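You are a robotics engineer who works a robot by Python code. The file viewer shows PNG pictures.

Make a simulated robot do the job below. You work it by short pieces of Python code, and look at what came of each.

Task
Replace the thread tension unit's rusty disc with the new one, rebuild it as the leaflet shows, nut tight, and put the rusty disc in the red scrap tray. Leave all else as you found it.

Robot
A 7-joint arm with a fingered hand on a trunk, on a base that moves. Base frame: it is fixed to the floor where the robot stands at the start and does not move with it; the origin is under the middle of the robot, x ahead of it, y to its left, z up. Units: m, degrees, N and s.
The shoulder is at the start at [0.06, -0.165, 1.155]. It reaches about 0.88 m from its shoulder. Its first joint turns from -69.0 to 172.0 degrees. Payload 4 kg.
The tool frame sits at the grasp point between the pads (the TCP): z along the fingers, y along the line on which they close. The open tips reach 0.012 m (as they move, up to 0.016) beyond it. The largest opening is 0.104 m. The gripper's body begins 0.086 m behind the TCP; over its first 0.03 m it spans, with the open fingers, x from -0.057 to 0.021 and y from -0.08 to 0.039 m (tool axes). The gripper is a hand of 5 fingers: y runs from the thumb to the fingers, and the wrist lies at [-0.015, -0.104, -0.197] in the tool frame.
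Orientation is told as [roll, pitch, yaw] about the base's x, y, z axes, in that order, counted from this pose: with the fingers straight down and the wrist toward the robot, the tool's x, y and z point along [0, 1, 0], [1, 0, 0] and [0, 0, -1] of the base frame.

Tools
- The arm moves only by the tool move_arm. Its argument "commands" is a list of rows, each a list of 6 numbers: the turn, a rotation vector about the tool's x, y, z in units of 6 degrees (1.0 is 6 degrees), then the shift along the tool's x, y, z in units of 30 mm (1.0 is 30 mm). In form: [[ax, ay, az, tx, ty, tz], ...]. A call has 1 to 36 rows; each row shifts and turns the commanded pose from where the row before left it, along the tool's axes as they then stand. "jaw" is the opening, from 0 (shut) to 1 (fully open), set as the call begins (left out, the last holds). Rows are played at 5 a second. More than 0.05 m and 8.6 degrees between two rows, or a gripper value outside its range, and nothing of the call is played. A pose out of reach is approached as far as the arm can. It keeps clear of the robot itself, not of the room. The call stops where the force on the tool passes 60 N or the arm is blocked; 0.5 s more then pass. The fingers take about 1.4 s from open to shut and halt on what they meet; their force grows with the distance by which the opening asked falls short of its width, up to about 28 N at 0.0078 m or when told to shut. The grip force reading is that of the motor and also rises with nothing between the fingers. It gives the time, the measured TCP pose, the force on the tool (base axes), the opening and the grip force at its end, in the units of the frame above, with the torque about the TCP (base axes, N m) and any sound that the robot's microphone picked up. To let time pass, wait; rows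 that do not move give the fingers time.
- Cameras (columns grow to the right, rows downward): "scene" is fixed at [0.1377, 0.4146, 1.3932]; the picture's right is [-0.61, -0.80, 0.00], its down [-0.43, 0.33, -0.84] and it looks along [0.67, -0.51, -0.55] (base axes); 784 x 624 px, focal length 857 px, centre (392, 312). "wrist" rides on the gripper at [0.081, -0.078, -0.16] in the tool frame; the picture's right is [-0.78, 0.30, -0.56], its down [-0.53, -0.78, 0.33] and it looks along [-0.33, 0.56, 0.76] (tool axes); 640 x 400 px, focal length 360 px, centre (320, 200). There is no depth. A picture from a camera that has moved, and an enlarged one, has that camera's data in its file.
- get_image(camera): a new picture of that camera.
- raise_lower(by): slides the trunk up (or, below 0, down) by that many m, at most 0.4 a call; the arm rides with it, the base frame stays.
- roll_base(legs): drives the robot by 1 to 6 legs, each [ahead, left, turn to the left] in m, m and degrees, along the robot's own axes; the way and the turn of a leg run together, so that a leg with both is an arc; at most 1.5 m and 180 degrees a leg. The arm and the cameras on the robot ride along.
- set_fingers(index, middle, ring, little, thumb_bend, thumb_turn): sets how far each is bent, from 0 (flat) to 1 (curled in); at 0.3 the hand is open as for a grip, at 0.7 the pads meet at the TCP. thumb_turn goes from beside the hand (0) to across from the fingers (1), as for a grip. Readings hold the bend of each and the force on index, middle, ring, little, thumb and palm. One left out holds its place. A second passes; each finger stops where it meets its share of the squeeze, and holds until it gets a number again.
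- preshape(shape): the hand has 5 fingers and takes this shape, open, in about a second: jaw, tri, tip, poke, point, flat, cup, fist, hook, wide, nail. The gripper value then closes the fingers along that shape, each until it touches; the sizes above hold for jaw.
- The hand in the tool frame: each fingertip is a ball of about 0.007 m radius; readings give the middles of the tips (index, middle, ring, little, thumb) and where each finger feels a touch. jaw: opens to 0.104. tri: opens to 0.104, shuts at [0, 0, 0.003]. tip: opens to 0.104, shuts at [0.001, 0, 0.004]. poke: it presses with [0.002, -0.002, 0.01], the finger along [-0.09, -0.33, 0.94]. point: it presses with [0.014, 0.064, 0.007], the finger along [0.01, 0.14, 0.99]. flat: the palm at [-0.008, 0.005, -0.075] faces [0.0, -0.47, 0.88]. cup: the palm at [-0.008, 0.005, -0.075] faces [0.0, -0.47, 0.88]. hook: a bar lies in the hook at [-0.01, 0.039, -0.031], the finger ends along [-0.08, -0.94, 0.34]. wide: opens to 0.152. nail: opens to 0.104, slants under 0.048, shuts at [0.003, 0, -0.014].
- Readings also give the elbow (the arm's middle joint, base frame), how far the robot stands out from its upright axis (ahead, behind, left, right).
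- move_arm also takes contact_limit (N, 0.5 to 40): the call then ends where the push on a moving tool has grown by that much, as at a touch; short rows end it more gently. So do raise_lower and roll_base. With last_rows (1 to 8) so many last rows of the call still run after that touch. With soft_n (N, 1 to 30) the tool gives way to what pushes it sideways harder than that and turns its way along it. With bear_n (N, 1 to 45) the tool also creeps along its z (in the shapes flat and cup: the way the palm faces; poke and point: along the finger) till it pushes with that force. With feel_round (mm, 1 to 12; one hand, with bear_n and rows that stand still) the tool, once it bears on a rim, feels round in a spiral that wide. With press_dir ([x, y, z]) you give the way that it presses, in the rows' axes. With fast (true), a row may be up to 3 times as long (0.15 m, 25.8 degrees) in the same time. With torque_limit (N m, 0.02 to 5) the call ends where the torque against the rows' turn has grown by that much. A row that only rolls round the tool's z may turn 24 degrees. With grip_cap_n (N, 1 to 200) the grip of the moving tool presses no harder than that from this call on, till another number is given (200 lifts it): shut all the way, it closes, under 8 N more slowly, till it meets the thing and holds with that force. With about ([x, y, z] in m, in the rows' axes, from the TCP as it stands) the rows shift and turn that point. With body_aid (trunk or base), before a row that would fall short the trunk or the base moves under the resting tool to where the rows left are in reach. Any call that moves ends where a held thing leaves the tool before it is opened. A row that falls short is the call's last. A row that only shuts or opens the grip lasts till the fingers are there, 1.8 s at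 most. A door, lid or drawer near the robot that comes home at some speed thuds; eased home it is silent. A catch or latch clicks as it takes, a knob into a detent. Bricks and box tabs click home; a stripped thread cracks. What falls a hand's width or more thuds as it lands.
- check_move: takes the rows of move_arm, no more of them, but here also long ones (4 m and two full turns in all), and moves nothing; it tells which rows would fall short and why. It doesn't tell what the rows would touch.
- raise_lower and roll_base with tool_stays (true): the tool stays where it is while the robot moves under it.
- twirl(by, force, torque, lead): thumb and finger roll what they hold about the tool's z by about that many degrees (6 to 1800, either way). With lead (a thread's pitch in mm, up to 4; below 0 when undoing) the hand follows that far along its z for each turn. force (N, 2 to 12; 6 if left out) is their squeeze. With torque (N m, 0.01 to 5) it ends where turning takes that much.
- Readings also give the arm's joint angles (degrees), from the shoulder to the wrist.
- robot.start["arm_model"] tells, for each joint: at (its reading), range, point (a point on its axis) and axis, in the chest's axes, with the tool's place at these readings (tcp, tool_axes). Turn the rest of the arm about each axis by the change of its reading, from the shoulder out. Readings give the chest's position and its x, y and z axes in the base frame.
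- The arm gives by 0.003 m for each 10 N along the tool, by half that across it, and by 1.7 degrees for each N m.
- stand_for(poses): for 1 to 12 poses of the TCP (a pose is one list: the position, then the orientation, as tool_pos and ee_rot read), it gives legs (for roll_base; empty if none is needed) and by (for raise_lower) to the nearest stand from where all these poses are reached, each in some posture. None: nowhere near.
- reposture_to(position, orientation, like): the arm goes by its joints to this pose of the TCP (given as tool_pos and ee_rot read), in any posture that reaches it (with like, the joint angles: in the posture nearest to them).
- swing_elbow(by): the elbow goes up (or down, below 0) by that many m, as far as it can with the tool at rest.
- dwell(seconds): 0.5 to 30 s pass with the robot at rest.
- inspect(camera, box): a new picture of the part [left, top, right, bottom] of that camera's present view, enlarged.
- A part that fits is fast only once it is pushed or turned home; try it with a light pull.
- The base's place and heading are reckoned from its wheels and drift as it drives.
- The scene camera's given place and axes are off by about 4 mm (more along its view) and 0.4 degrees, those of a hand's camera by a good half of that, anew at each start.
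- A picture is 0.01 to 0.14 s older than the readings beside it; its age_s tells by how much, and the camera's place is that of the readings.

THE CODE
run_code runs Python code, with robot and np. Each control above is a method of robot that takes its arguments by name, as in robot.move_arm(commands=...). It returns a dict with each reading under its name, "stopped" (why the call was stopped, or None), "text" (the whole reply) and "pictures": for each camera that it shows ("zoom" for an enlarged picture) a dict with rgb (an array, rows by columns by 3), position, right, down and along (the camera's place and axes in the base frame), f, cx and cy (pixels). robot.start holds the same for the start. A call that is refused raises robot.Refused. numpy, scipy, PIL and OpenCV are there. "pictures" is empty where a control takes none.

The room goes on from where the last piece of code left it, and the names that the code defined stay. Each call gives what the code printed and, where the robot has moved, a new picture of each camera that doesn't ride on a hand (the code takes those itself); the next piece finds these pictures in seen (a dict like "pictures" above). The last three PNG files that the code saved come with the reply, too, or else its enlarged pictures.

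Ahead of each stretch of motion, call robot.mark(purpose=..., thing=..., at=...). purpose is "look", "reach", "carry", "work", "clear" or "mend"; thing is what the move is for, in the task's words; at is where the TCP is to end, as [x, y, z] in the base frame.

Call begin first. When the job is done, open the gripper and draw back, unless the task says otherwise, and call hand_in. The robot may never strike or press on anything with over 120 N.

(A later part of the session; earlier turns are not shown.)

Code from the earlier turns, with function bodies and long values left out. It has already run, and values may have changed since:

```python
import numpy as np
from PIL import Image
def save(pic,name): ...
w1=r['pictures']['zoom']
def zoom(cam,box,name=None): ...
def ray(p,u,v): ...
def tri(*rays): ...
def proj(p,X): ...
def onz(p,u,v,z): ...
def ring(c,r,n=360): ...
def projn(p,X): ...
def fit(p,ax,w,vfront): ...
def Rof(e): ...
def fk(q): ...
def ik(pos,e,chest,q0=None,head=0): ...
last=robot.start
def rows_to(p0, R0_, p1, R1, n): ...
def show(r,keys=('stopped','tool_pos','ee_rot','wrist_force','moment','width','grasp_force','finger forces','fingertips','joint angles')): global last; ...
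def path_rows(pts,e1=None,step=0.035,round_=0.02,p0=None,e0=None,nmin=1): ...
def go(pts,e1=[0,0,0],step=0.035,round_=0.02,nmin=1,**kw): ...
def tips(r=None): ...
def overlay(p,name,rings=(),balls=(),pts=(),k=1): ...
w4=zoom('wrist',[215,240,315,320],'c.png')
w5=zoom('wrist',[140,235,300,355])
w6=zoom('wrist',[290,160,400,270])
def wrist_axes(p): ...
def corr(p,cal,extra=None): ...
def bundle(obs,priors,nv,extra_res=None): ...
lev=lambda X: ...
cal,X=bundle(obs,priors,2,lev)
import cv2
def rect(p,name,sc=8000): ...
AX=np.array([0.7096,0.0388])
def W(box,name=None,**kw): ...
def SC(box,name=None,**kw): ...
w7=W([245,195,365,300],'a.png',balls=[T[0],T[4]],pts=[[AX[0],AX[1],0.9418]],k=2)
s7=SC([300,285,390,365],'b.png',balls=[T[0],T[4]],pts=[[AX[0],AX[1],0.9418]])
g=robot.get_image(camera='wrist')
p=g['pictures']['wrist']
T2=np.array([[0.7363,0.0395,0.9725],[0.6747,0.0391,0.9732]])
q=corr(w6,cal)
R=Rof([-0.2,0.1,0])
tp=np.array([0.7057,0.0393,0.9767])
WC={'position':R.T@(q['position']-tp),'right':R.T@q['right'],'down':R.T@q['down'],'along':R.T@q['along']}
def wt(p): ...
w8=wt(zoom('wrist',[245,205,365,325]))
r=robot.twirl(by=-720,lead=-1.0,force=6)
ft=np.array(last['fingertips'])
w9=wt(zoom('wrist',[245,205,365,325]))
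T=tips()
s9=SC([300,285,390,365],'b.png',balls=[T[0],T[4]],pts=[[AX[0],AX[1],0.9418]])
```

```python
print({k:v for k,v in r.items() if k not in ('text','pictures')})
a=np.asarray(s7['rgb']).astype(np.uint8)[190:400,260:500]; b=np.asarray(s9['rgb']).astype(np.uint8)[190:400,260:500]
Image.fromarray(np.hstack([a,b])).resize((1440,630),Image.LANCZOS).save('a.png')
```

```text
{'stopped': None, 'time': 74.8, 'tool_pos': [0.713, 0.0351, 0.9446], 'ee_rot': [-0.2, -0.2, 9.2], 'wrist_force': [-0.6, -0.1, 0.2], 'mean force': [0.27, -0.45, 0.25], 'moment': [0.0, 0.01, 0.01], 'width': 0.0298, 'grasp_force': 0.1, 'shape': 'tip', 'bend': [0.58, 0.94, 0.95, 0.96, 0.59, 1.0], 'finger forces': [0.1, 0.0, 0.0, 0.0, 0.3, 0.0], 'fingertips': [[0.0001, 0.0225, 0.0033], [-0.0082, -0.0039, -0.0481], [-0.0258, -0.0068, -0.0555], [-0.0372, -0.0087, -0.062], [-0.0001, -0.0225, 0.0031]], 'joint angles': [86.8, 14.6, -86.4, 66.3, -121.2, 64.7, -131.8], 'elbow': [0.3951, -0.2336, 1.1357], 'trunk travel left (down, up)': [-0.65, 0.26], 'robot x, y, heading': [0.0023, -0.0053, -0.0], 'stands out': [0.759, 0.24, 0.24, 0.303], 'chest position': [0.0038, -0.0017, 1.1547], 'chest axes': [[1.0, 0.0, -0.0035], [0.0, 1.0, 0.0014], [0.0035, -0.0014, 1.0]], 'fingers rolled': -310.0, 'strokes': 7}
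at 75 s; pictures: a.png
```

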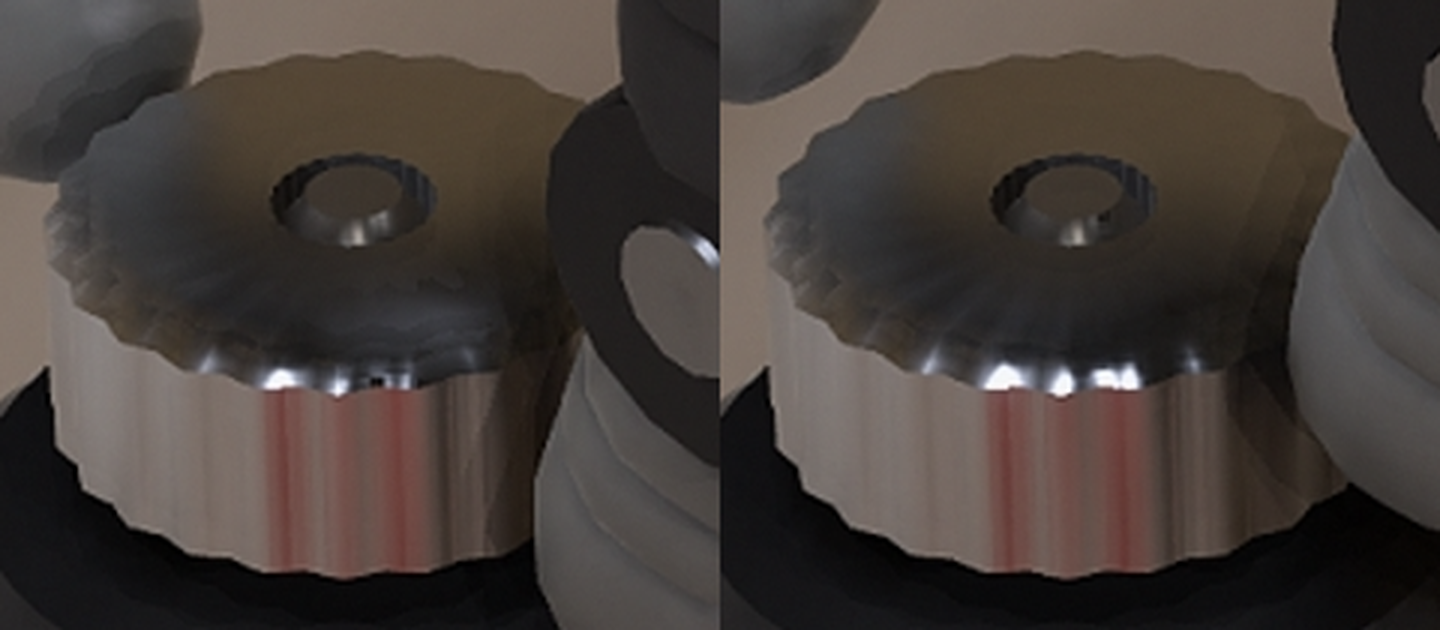

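```python
p0=np.array(last['tool_pos']);Rc=Rof(last['ee_rot'])
for ya,yb in [(-45,35),(-60,45),(-75,55),(-90,65)]:
    P=[AX[0],AX[1],0.9425]
    rows=rows_to(p0,Rc,P,Rof([0,0,ya]),4)+rows_to(P,Rof([0,0,ya]),P,Rof([0,0,yb]),10)
    print(ya,yb,robot.check_move(commands=[[float(x) for x in r_] for r_ in rows])['text'].split('\n')[0])
for y in (-75,-60,-45,-30,0,30,45,60): print(y,*ik([AX[0],AX[1],0.9425],[0,0,y],np.array(last['chest position']),last['joint angles']))
ft=np.array(last['fingertips']); print(onz(w9,602/2,455/2,0.0025))
```

```text
-45 35 every row is in reach
-60 45 would fall short: row 14 (row 14: joint 7 at its end (1 is at the shoulder); short by 0.0 m and 7.0 degrees; another posture of the arm reaches the last pose; with body_aid the robot looks for a place from which the rows are in reach)
-75 55 would fall short: row 4, 13, 14 (row 4: joint 2 at its end (1 is at the shoulder); short by 0.002 m and 9.0 degrees; another posture of the arm reaches the last pose; with body_aid the robot looks for a place from which the rows are in reach)
-90 65 would fall short: row 4, 5, 13, 14 (row 4: joint 2 at its end (1 is at the shoulder); short by 0.001 m and 25.0 degrees; another posture of the arm reaches the last pose; with body_aid the robot looks for a place from which the rows are in reach)
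-75 [  89.  -23. -105.    7. -111.   95.  -76.] 11.0
-60 [  88.  -13.  -90.   28. -127.   95.  -81.] 0.0
-45 [  88.   -3.  -90.   45. -128.   91.  -86.] 0.0
-30 [  88.    3.  -89.   56. -129.   85.  -96.] 0.0
0 [  87.   13.  -87.   66. -124.   69. -121.] 0.0
30 [  84.   17.  -82.   63. -109.   58. -161.] 0.0
45 [  94.   18. -101.   65.  -90.   45. -172.] 19.2
60 [  99.   20. -111.   73.  -90.   35. -172.] 58.3
[ 0.0045 -0.0041  0.0025]
at 75 s; pictures: scene
```

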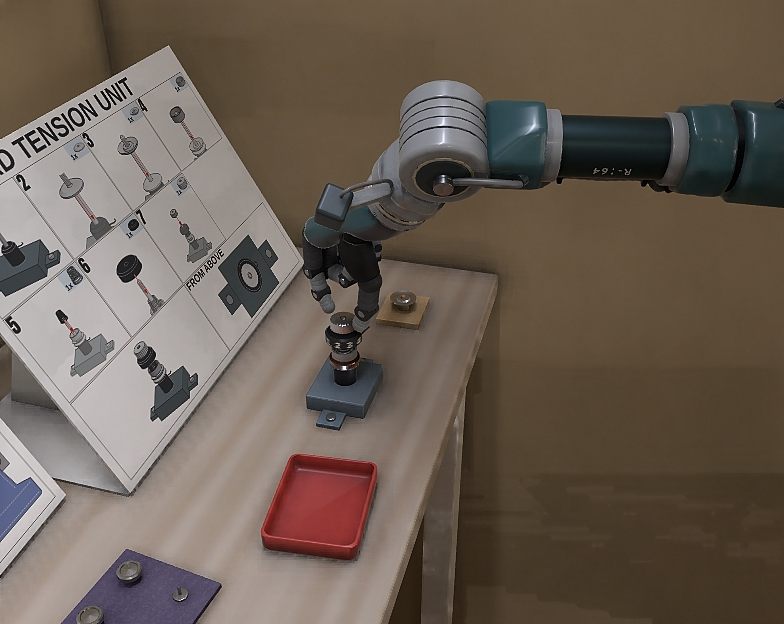

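```python
cur=np.array([0.7096+0.0043,0.0388-0.0038,0.9447]); cure=[-0.1,-0.1,9.2]
LOG=[]
def brief(r):
    global last
    last=r
    ks=['stopped','time','tool_pos','ee_rot','wrist_force','mean force','moment','width','grasp_force','finger forces']
    known=set(ks)|{'text','pictures','shape','bend','fingertips','joint angles','elbow','trunk travel left (down, up)','robot x, y, heading','stands out','chest position','chest axes',"joints allow a turn about the tool's z of"}
    print('; '.join(f'{k}: {r[k]}' for k in ks if r.get(k) is not None),'| tips',r['fingertips'][0],r['fingertips'][4],{k:v for k,v in r.items() if k not in known})
def mv(pts,e1=None,step=0.035,round_=0.02,nmin=1,pre=0,post=0,**kw):
    global cur,cure
    e1=cure if e1 is None else e1
    rows=[[0.]*6]*pre+(path_rows(pts,e1,step,round_,p0=cur,e0=cure,nmin=nmin) if len(pts) else [])+[[0.]*6]*post
    r=robot.move_arm(commands=rows,**kw); brief(r)
    if r['stopped'] is None:
        if len(pts): cur=np.array(pts[-1],float); cure=list(e1)
        d=np.array(r['tool_pos'])-cur; LOG.append((cur.copy(),cure,d)); print('   meas-cmd mm',(d*1000).round(1))
    else:
        cur=np.array(r['tool_pos']); cure=list(r['ee_rot'])
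    return r
def look(wbox=[245,205,365,325],sbox=[300,285,390,365],rings_t=(),rings_w=()):
    global wl,sl
    ft=np.array(last['fingertips'])
    wl=wt(zoom('wrist',wbox)); overlay(wl,'a.png',balls=[ft[0],ft[4]],pts=[[0,0,0]],k=2,rings=rings_t)
    T=cur+ft@Rof(cure).T; sl=SC(sbox,'b.png',balls=[T[0],T[4]],pts=[[AX[0],AX[1],0.9418]],rings=rings_w)
robot.mark(purpose='mend',thing='nut',at=[0.7096,0.0388,0.9422])
rows=path_rows([[AX[0],AX[1],0.9430]],cure,0.004,p0=cur,e0=cure)+path_rows([[AX[0],AX[1],0.9422]],[0,0,-30],p0=[AX[0],AX[1],0.9430],e0=cure)
r=robot.move_arm(commands=rows,jaw=0.33); brief(r); cur=np.array([AX[0],AX[1],0.9422]); cure=[0,0,-30]
look()
```

```text
time: 77.3; tool_pos: [0.709, 0.0407, 0.9426]; ee_rot: [0.1, -0.5, -30.1]; wrist_force: [-0.4, 0.3, 0.3]; moment: [0.0, -0.02, -0.01]; width: 0.0328; grasp_force: 0.0; finger forces: [0.1, 0.0, 0.0, 0.1, 0.0, 0.0] | tips [-0.0002, 0.0242, 0.0037] [0.0004, -0.0249, 0.0031] {}
at 77 s; pictures: scene, a.png, b.png
```

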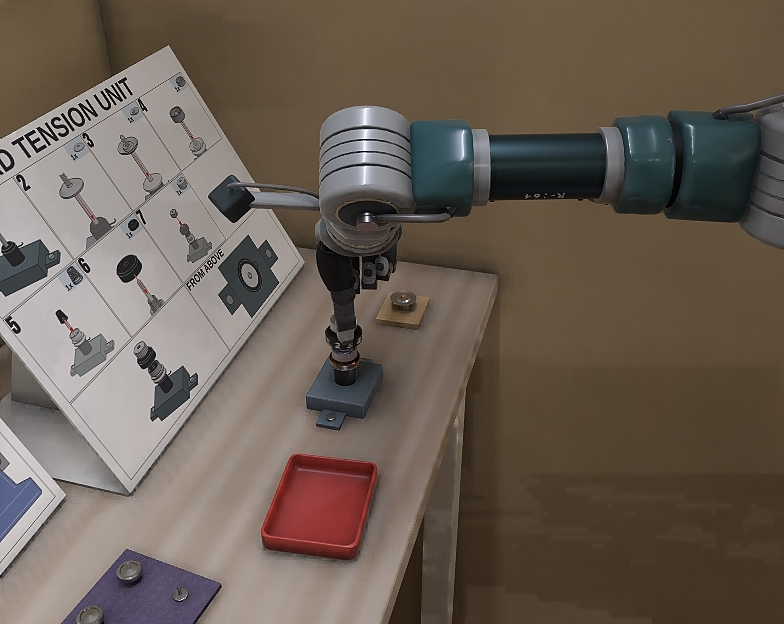

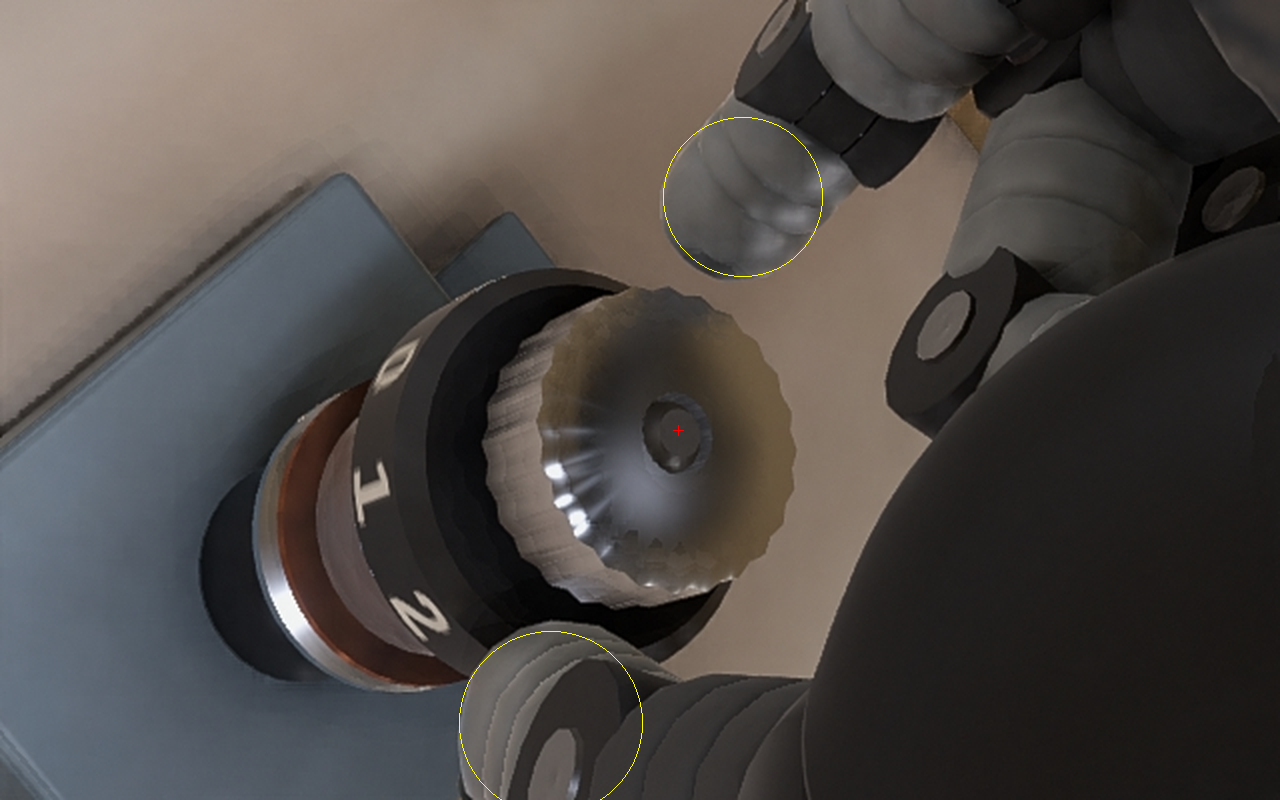

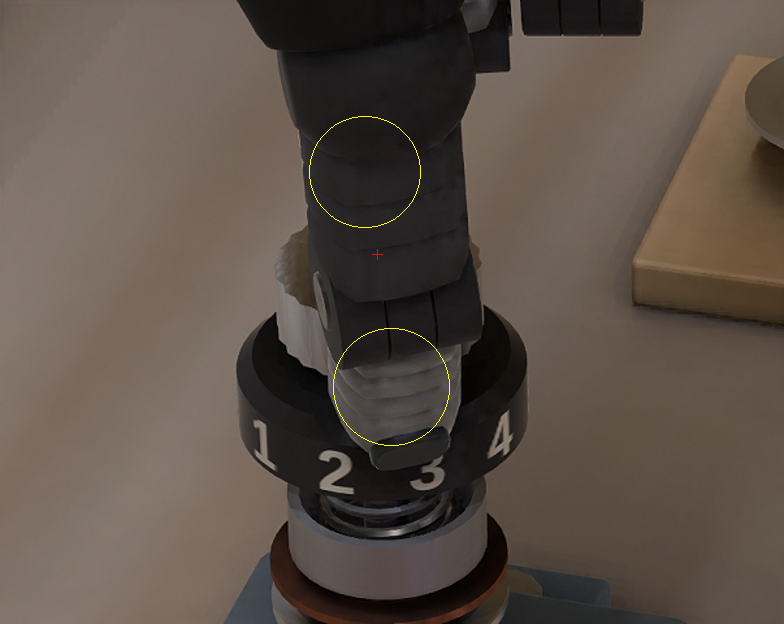

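```python
robot.mark(purpose='work',thing='nut',at=[0.7096,0.0388,0.951])
r=robot.move_arm(commands=[[0.]*6],jaw=0.0,grip_cap_n=22); show(r)
def turn(to,dz=0,rate=7,pre=0,post=0,**kw):
    global cur,cure
    a=to-cure[2]; n=int(np.ceil(abs(a)*1.25/rate)); u=np.linspace(0,1,n+1); s=np.diff(0.5*u+0.5*(3*u**2-2*u**3))
    rows=[[0.]*6]*pre+[[0.,0.,float(-a*x/6),0.,0.,float(-dz*x/0.03)] for x in s]+[[0.]*6]*post
    r=robot.move_arm(commands=rows,**kw); brief(r)
    if r['stopped'] is None: cure=[cure[0],cure[1],to]; cur=cur+[0,0,dz]
    else: cure=[cure[0],cure[1],r['ee_rot'][2]]
    return r
r=turn(-15,rate=5,torque_limit=0.7); print(r['text'])
look()
```

```text
time: 78.8
tool_pos: [0.7081, 0.0405, 0.9416]
ee_rot: [0.0, -0.4, -30.0]
wrist_force: [-0.7, 0.2, 0.1]
mean force: [-0.37, -0.28, 0.11]
moment: [-0.01, 0.02, -0.01]
width: 0.0187
grasp_force: 21.4
shape: tip
bend: [0.62, 0.97, 0.99, 1.0, 0.63, 1.0]
finger forces: [20.0, 0.1, 0.1, 0.0, 20.1, 0.0]
fingertips: [[-0.0001, 0.0175, 0.0038], [-0.0087, -0.0043, -0.0534], [-0.0254, -0.0073, -0.061], [-0.0358, -0.0085, -0.0669], [0.0016, -0.0154, 0.0037]]
touch: [[0.0009, 0.0131, 0.0034], -, -, -, [0.0001, -0.0121, 0.0021]]
joint angles: [88.3, 3.4, -89.6, 57.2, -129.1, 85.7, -94.4]
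elbow: [0.4031, -0.1624, 1.1443]
joints allow a turn about the tool's z of: [30.0, -60.0]
trunk travel left (down, up): [-0.65, 0.26]
robot x, y, heading: [0.0023, -0.0053, -0.0]
stands out: [0.752, 0.24, 0.24, 0.24]
chest position: [0.0039, -0.0012, 1.1547]
chest axes: [[1.0, 0.0, -0.0036], [0.0, 1.0, 0.001], [0.0036, -0.001, 1.0]]
time: 80.0; tool_pos: [0.7097, 0.0413, 0.9408]; ee_rot: [-0.2, -0.2, -15.1]; wrist_force: [-0.9, 2.7, -0.3]; moment: [0.0, 0.0, -0.05]; width: 0.0188; grasp_force: 22.0; finger forces: [17.9, 0.1, 0.0, 0.1, 19.7, 0.0] | tips [-0.0001, 0.0164, 0.0029] [0.0029, -0.0158, 0.0027] {'touch': [[0.0006, 0.0123, 0.0031], None, None, None, [0.0014, -0.0123, 0.003]]}
time: 80.0
tool_pos: [0.7097, 0.0413, 0.9408]
ee_rot: [-0.2, -0.2, -15.1]
wrist_force: [-0.9, 2.7, -0.3]
moment: [0.0, 0.0, -0.05]
width: 0.0188
grasp_force: 22.0
shape: tip
bend: [0.63, 1.0, 1.0, 1.0, 0.63, 1.0]
finger forces: [17.9, 0.1, 0.0, 0.1, 19.7, 0.0]
fingertips: [[-0.0001, 0.0164, 0.0029], [-0.0083, -0.0033, -0.0585], [-0.0254, -0.004, -0.0655], [-0.0374, -0.0061, -0.0693], [0.0029, -0.0158, 0.0027]]
touch: [[0.0006, 0.0123, 0.0031], -, -, -, [0.0014, -0.0123, 0.003]]
joint angles: [88.2, 8.2, -89.4, 63.0, -127.6, 77.7, -105.9]
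elbow: [0.3986, -0.1951, 1.1431]
joints allow a turn about the tool's z of: [50.0, -50.0]
trunk travel left (down, up): [-0.65, 0.26]
robot x, y, heading: [0.0023, -0.0053, -0.0]
stands out: [0.754, 0.24, 0.24, 0.262]
chest position: [0.0041, -0.0011, 1.1547]
chest axes: [[1.0, 0.0005, -0.0037], [-0.0005, 1.0, 0.0009], [0.0037, -0.0009, 1.0]]
at 80 s; pictures: scene, a.png, b.png
```

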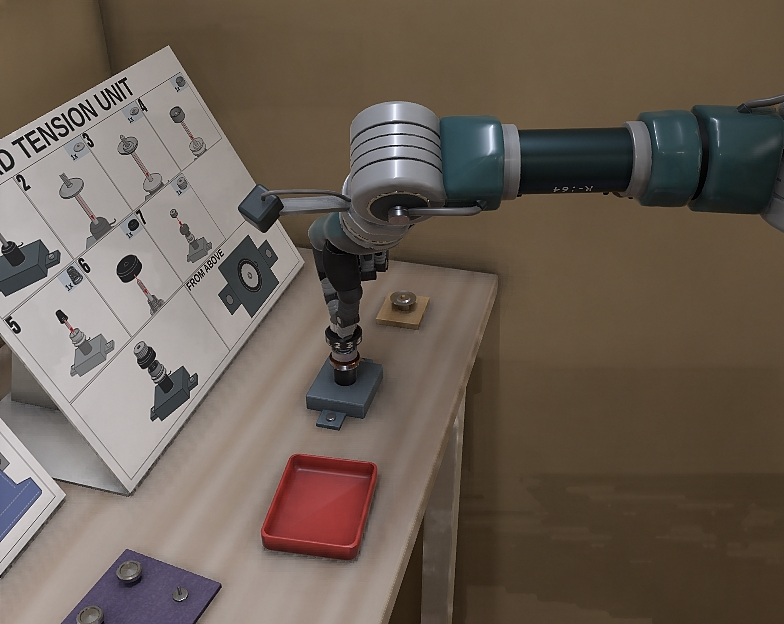

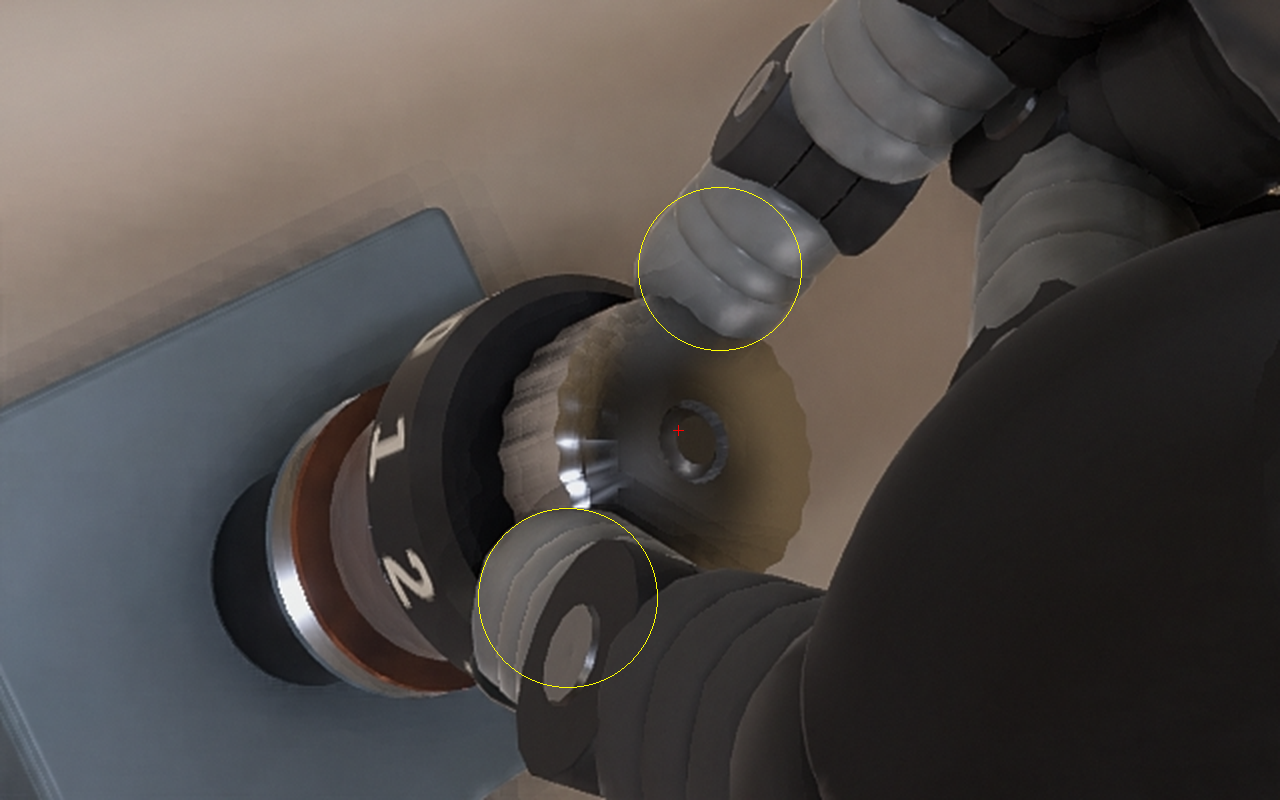

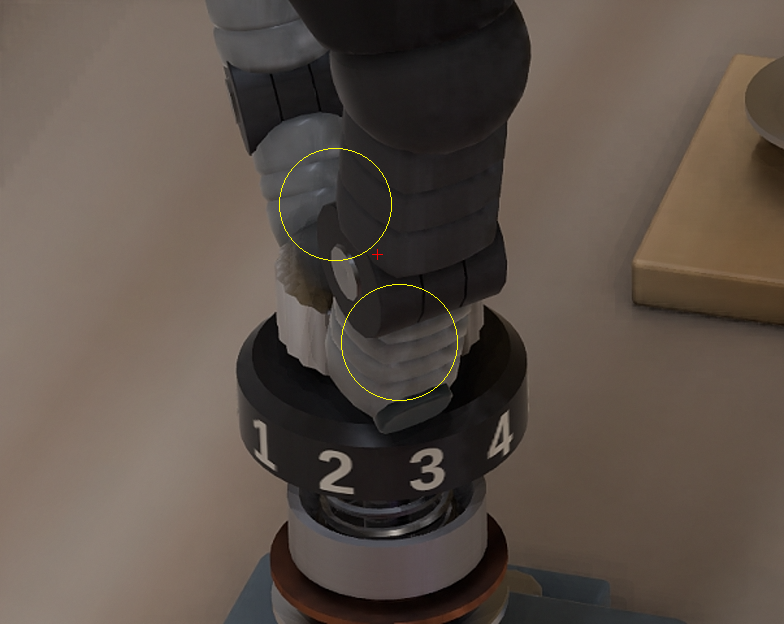

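```python
prev_w,prev_s=wl,sl
r=turn(5,rate=5,torque_limit=0.7)
look()
```

```text
time: 81.5; tool_pos: [0.7082, 0.0431, 0.9416]; ee_rot: [0.0, -0.3, 5.0]; wrist_force: [-2.7, 5.5, -1.2]; moment: [0.05, 0.01, -0.01]; width: 0.0183; grasp_force: 22.3; finger forces: [19.6, 0.0, 0.0, 0.0, 20.5, 0.0] | tips [0.004, 0.0149, 0.0046] [-0.0039, -0.0167, 0.0018] {'touch': [[0.0013, 0.0111, 0.0038], None, None, None, [-0.0048, -0.011, 0.0026]]}
at 81 s; pictures: scene, a.png, b.png
```

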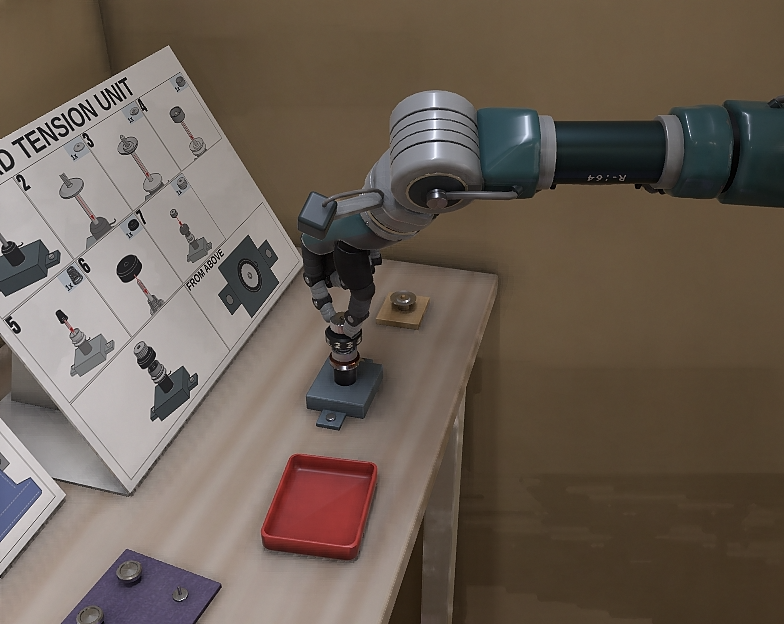

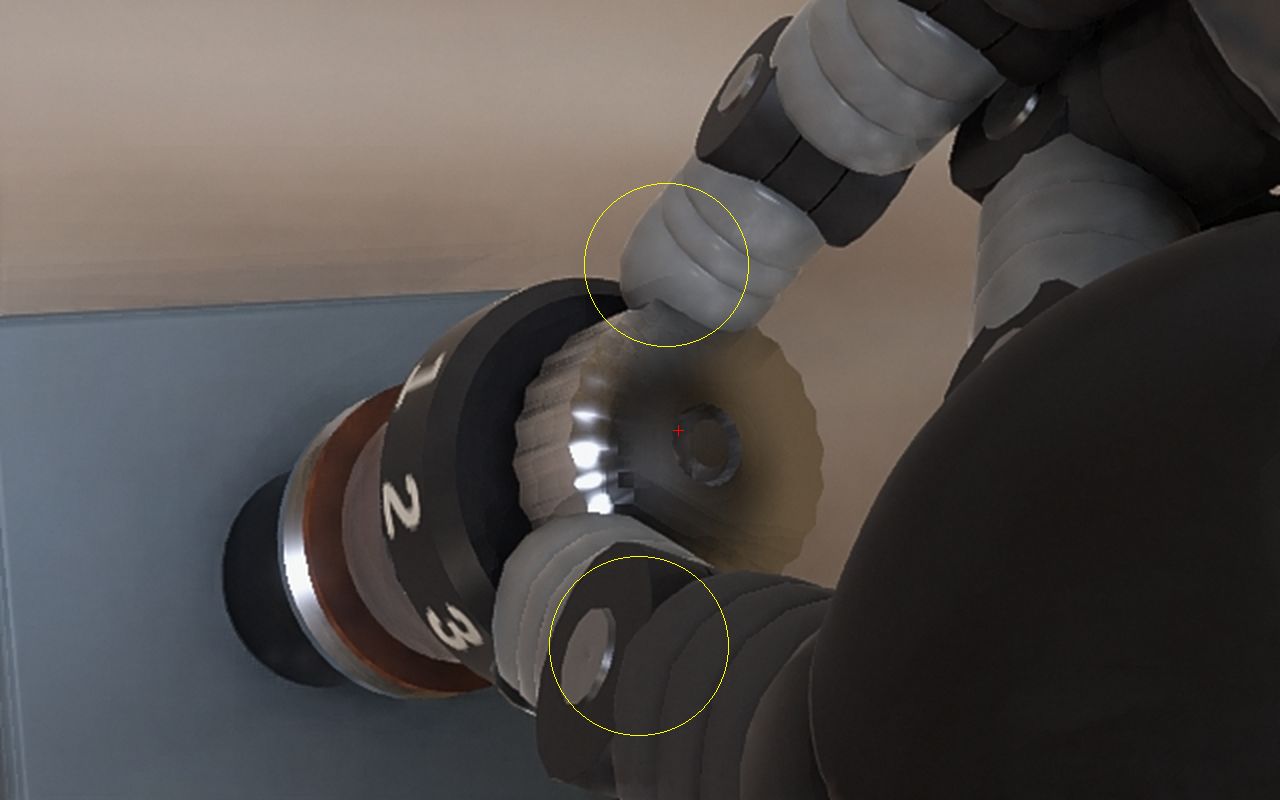

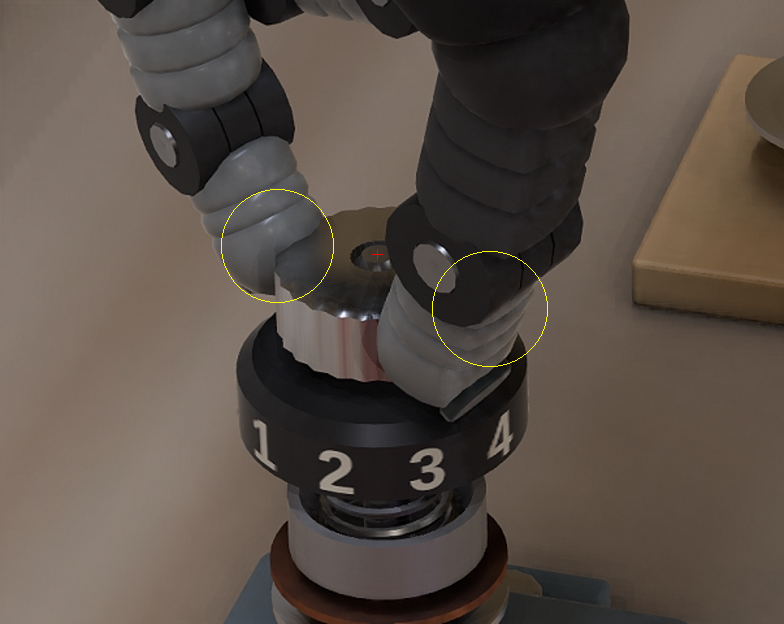

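```python
print(onz(wl,708/2,445/2,0.0), onz(prev_w,695/2,440/2,0.0))
ims=[np.asarray(s['rgb']).astype(np.uint8)[190:400,260:420] for s in (s9,prev_s,sl)]
Image.fromarray(np.hstack(ims)).resize((1440,630),Image.LANCZOS).save('a.png')
g=robot.get_image(camera='wrist')
w=wt(zoom('wrist',[245,205,365,325])); overlay(w,'b.png',pts=[[0,0,0]],k=2)
```

```text
[-0.003   0.0002  0.    ] [-0.0017  0.      0.    ]
at 81 s; pictures: a.png, b.png
```

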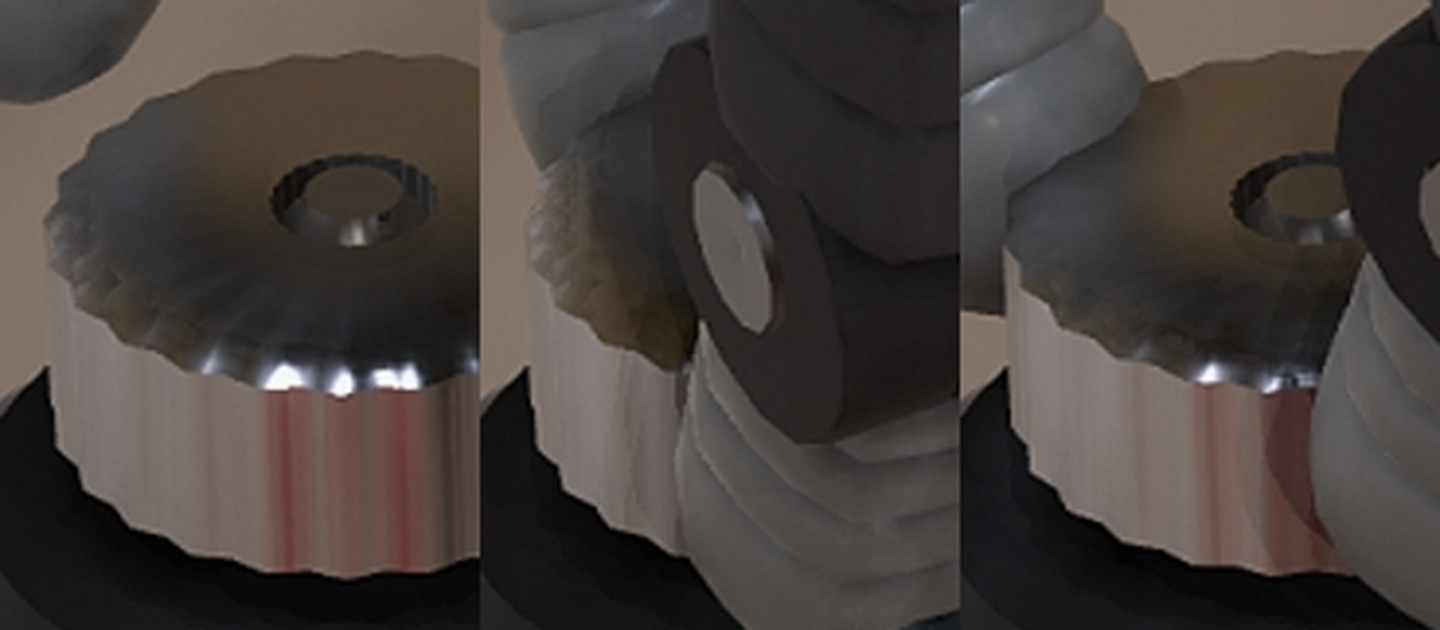

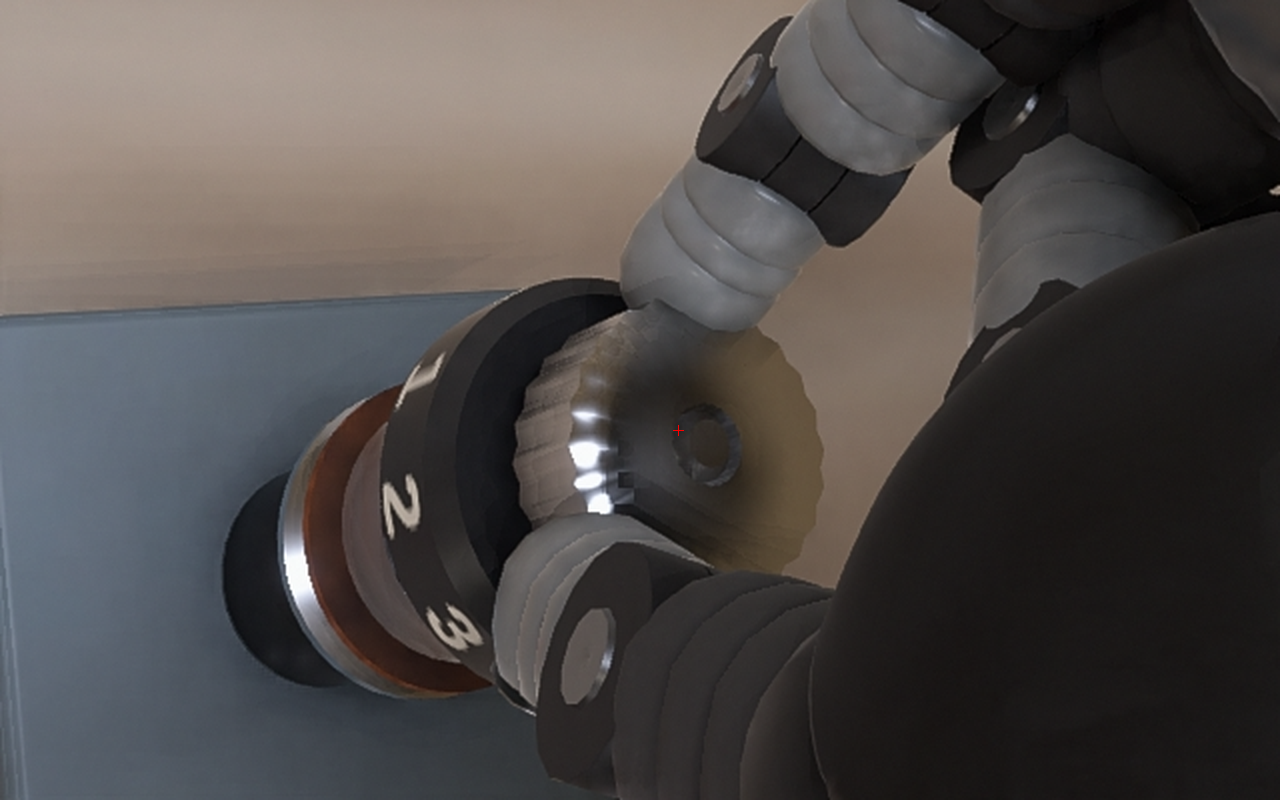

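```python
AXr=np.array([0.7087,0.0400])
cur=np.array([0.7085,0.0422,0.9415]); cure=[0,-0.3,5]
r=mv([[AXr[0],AXr[1],0.9417]],[0,0,30],grip_cap_n=6,jaw=0.0)
def stroke(z,ya=-50,yb=30,dz=0.0003,gain=0.5,jaw_open=0.31,rate=14,cap=6):
    """open, wind back (re-centring on the way), pinch, turn"""
    global cur,cure
    est=cur+gain*(np.array(last['tool_pos'])-cur)
    d=Rof(cure).T@(np.array([AXr[0],AXr[1],z])-est)/0.03
    a=ya-cure[2]; n=int(np.ceil(abs(a)*1.25/18)); u=np.linspace(0,1,n+1); s=np.diff(0.5*u+0.5*(3*u**2-2*u**3))
    rows=[[0.]*6,[0.,0.,0.]+[float(x) for x in d]]+[[0.,0.,float(-a*x/6),0.,0.,0.] for x in s]
    r=robot.move_arm(commands=rows,jaw=jaw_open); brief(r)
    cur=np.array([AXr[0],AXr[1],z]); cure=[0,0,ya]
    if r['stopped']: return r
    cur=cur+0.3*(np.array(last['tool_pos'])-cur)
    a=yb-ya; n=int(np.ceil(abs(a)*1.25/rate)); u=np.linspace(0,1,n+1); s=np.diff(0.5*u+0.5*(3*u**2-2*u**3))
    rows=[[0.]*6]*3+[[0.,0.,float(-a*x/6),0.,0.,0.] for x in s]+([[0.,0.,0.,0.,0.,float(-dz/0.03)]] if dz else [])
    r=robot.move_arm(commands=rows,jaw=0.19,grip_cap_n=cap,torque_limit=0.3); brief(r)
    cur=cur+[0,0,dz]; cure=[0,0,yb if r['stopped'] is None else r['ee_rot'][2]]
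    return r
look(); sA=sl
r=stroke(0.9422)
look()
```

```text
time: 83.1; tool_pos: [0.7092, 0.0406, 0.9423]; ee_rot: [0.2, 0.0, 29.9]; wrist_force: [-2.5, 2.9, 0.1]; moment: [0.0, 0.01, -0.01]; width: 0.0205; grasp_force: 5.9; finger forces: [5.3, 0.1, 0.0, 0.0, 6.8, 0.0] | tips [0.0009, 0.0158, 0.0043] [0.0016, -0.0182, 0.0029] {'touch': [[0.0003, 0.0111, 0.0042], None, None, None, [0.0006, -0.0137, 0.0027]]}
   meas-cmd mm [0.5 0.6 0.6]
time: 86.4; tool_pos: [0.7103, 0.0389, 0.9422]; ee_rot: [0.0, 0.1, -50.3]; wrist_force: [0.7, 0.1, -1.4]; moment: [-0.04, -0.03, -0.02]; width: 0.0339; grasp_force: 0.0; finger forces: [0.0, 0.0, 0.1, 0.1, 0.1, 0.0] | tips [-0.0004, 0.0232, 0.0052] [-0.0002, -0.0236, 0.0024] {}
time: 89.6; tool_pos: [0.7102, 0.039, 0.9436]; ee_rot: [-0.3, 0.2, 29.8]; wrist_force: [-0.6, 1.4, -0.6]; moment: [0.01, 0.01, 0.03]; width: 0.0244; grasp_force: 6.0; finger forces: [4.4, 0.1, 0.0, 0.1, 4.4, 0.0] | tips [0.0018, 0.018, 0.0033] [0.0011, -0.017, 0.0032] {'touch': [[0.0015, 0.0128, 0.0031], None, None, None, [0.0006, -0.0112, 0.002]]}
at 90 s; pictures: scene, a.png, b.png
```

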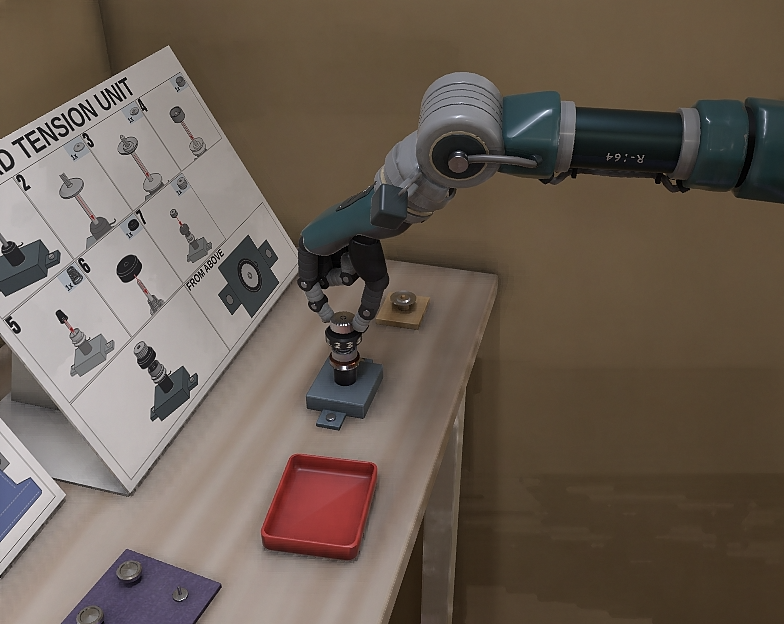

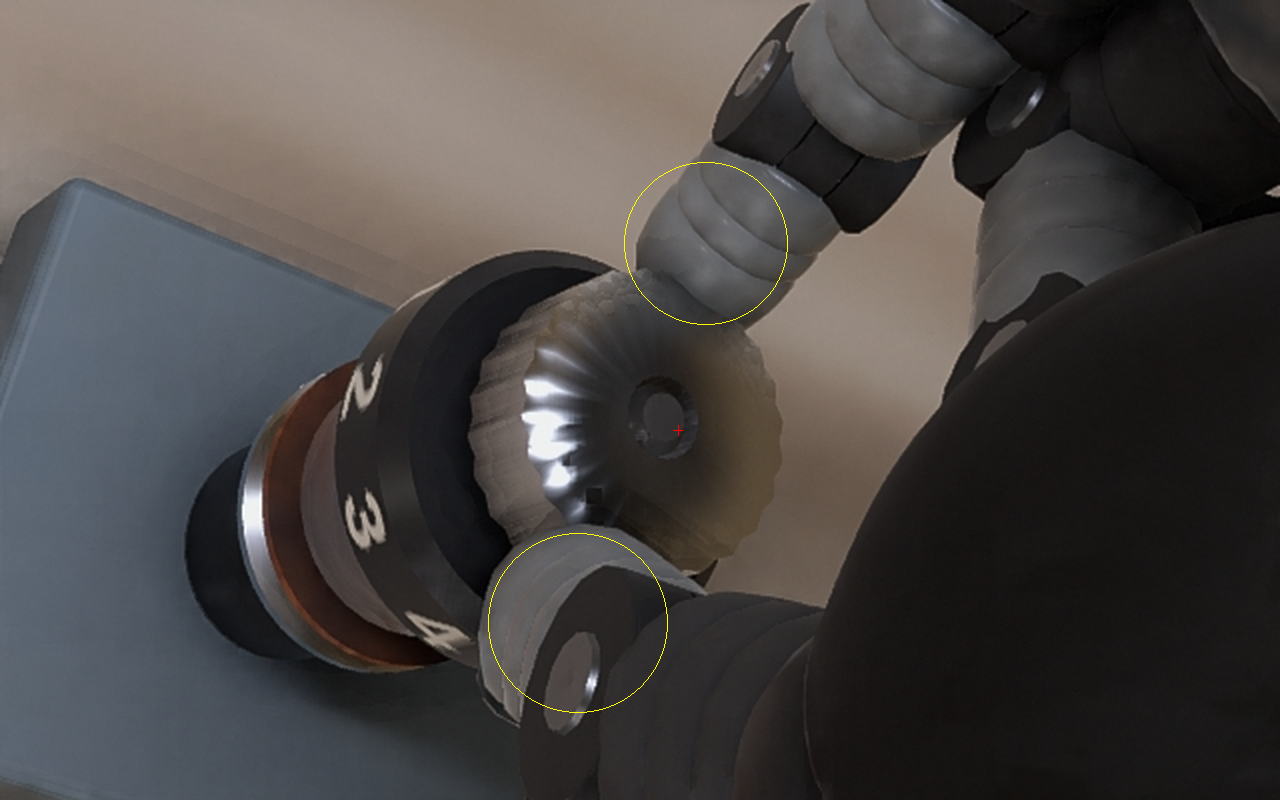

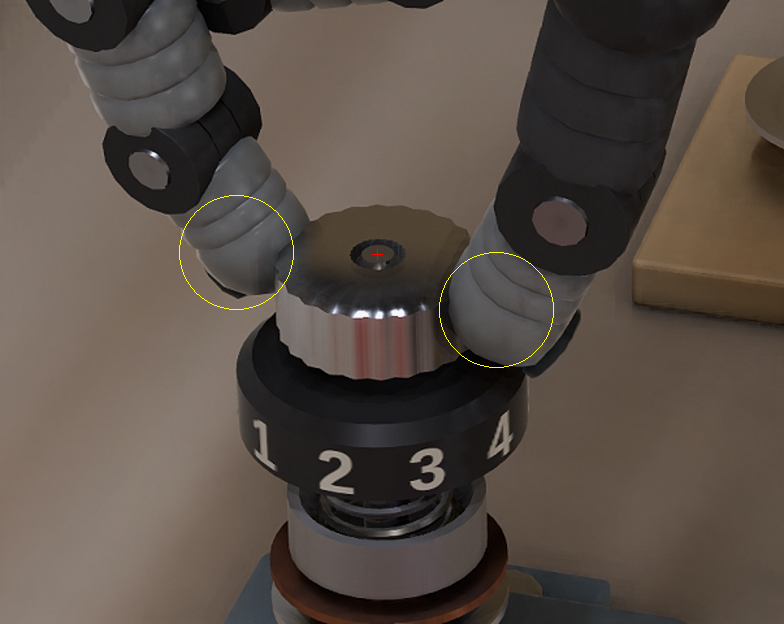

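```python
def gray(p): return cv2.cvtColor(np.asarray(p['rgb']).astype(np.uint8),cv2.COLOR_RGB2GRAY).astype(np.float32)
def nut_top(p):
    g=cv2.GaussianBlur(gray(p),(0,0),1.0); col=g[100:240,355:405].mean(1); d=-np.gradient(col)
    return col,d
def edge_v(p,lo,hi,c0=355,c1=405,sign=-1):
    g=cv2.GaussianBlur(gray(p),(0,0),1.0); d=sign*np.gradient(g[:,c0:c1].mean(1))[lo:hi]; i=int(np.argmax(d)); w=np.clip(d[max(i-3,0):i+4],0,None)
    return lo+(w*np.arange(max(i-3,0),max(i-3,0)+len(w))).sum()/w.sum()
PXZ=proj(s9,[AX[0],AX[1],0.932])[1]-proj(s9,[AX[0],AX[1],0.933])[1]
vb0=edge_v(s9,360,400); print(PXZ,vb0,edge_v(sA,360,400),edge_v(sl,360,400))
rise=(vb0-edge_v(sl,360,400))/PXZ; print('rise',rise)
def nut_rise(prev):
    global sl
    sl=SC([300,285,390,365]); v=vb0-prev*PXZ
    return (vb0-edge_v(sl,int(v-18),int(v+14)))/PXZ
nst=0
for i in range(4):
    r=stroke(0.9420+rise/1000,dz=0.0008); nst+=1
    rise=nut_rise(rise); print('  stroke',nst,'rise %.2f'%rise)
    if r['stopped']: break
look()
```

```text
6.712959110000611 380.77731716235127 379.85026645408374 378.3253377713499
rise 0.36526058789015176
time: 92.6; tool_pos: [0.7083, 0.0387, 0.9404]; ee_rot: [0.1, -0.1, -50.2]; wrist_force: [0.0, 0.3, -0.2]; moment: [0.0, 0.01, -0.02]; width: 0.0335; grasp_force: 0.0; finger forces: [0.0, 0.1, 0.1, 0.1, 0.1, 0.1] | tips [0.0009, 0.0231, 0.0044] [0.0002, -0.0239, 0.0042] {}
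time: 96.1; tool_pos: [0.7092, 0.0393, 0.9426]; ee_rot: [-0.2, 0.2, 29.8]; wrist_force: [-0.3, 0.3, -0.2]; moment: [0.0, -0.01, -0.03]; width: 0.0215; grasp_force: 2.8; finger forces: [3.2, 0.0, 0.0, 0.0, 2.9, 0.0] | tips [0.0008, 0.0176, 0.004] [-0.0004, -0.0172, 0.003] {'touch': [[-0.0005, 0.0128, 0.0038], None, None, None, [0.0005, -0.011, 0.0033]]}
  stroke 1 rise 0.52
time: 99.2; tool_pos: [0.7074, 0.039, 0.9428]; ee_rot: [-0.3, 0.0, -50.0]; wrist_force: [-0.5, 0.0, -0.3]; moment: [-0.04, -0.05, 0.01]; width: 0.0324; grasp_force: 0.0; finger forces: [0.1, 0.0, 0.0, 0.1, 0.1, 0.0] | tips [-0.0001, 0.0227, 0.0036] [-0.0001, -0.0241, 0.0026] {}
time: 102.5; tool_pos: [0.7081, 0.0396, 0.9432]; ee_rot: [-0.1, -0.2, 29.9]; wrist_force: [1.9, -0.9, 0.1]; moment: [0.0, -0.04, -0.02]; width: 0.0195; grasp_force: 4.8; finger forces: [5.2, 0.0, 0.1, 0.1, 4.0, 0.0] | tips [-0.0005, 0.0182, 0.0034] [-0.0016, -0.0168, 0.0029] {'touch': [[0.0001, 0.0129, 0.0039], None, None, None, [-0.0017, -0.012, 0.0034]]}
  stroke 2 rise 0.75
time: 105.4; tool_pos: [0.7083, 0.0397, 0.943]; ee_rot: [0.1, 0.0, -50.4]; wrist_force: [-0.2, -0.9, -1.1]; moment: [0.03, 0.02, 0.03]; width: 0.0314; grasp_force: 0.0; finger forces: [0.0, 0.1, 0.0, 0.0, 0.0, 0.1] | tips [-0.0004, 0.024, 0.0039] [0.0, -0.0235, 0.0029] {}
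time: 108.5; tool_pos: [0.708, 0.0396, 0.9437]; ee_rot: [-0.3, 0.1, 29.8]; wrist_force: [0.6, 1.3, -0.8]; moment: [0.02, -0.01, 0.01]; width: 0.019; grasp_force: 2.5; finger forces: [3.1, 0.1, 0.0, 0.0, 1.5, 0.1] | tips [0.0001, 0.0181, 0.0046] [0.0002, -0.0189, 0.0032] {'touch': [[-0.0003, 0.0113, 0.004], None, None, None, [0.0001, -0.0111, 0.0034]]}
  stroke 3 rise 0.93
time: 111.5; tool_pos: [0.7085, 0.0408, 0.9429]; ee_rot: [-0.2, 0.0, -50.2]; wrist_force: [-0.1, 0.2, -0.2]; moment: [0.0, 0.03, -0.02]; width: 0.0305; grasp_force: 0.1; finger forces: [0.1, 0.0, 0.0, 0.1, 0.1, 0.0] | tips [-0.0002, 0.0234, 0.0049] [-0.0002, -0.0234, 0.0034] {}
time: 114.6; tool_pos: [0.7094, 0.0419, 0.9435]; ee_rot: [-0.1, 0.2, 29.6]; wrist_force: [0.3, 0.1, 0.1]; moment: [-0.01, -0.03, -0.01]; width: 0.0205; grasp_force: 3.7; finger forces: [4.0, 0.0, 0.0, 0.0, 3.8, 0.1] | tips [-0.0001, 0.0173, 0.0044] [0.0003, -0.019, 0.0031] {'touch': [[0.0007, 0.0111, 0.0046], None, None, None, [-0.0013, -0.0132, 0.0033]]}
  stroke 4 rise 1.17
at 115 s; pictures: scene, a.png, b.png
```

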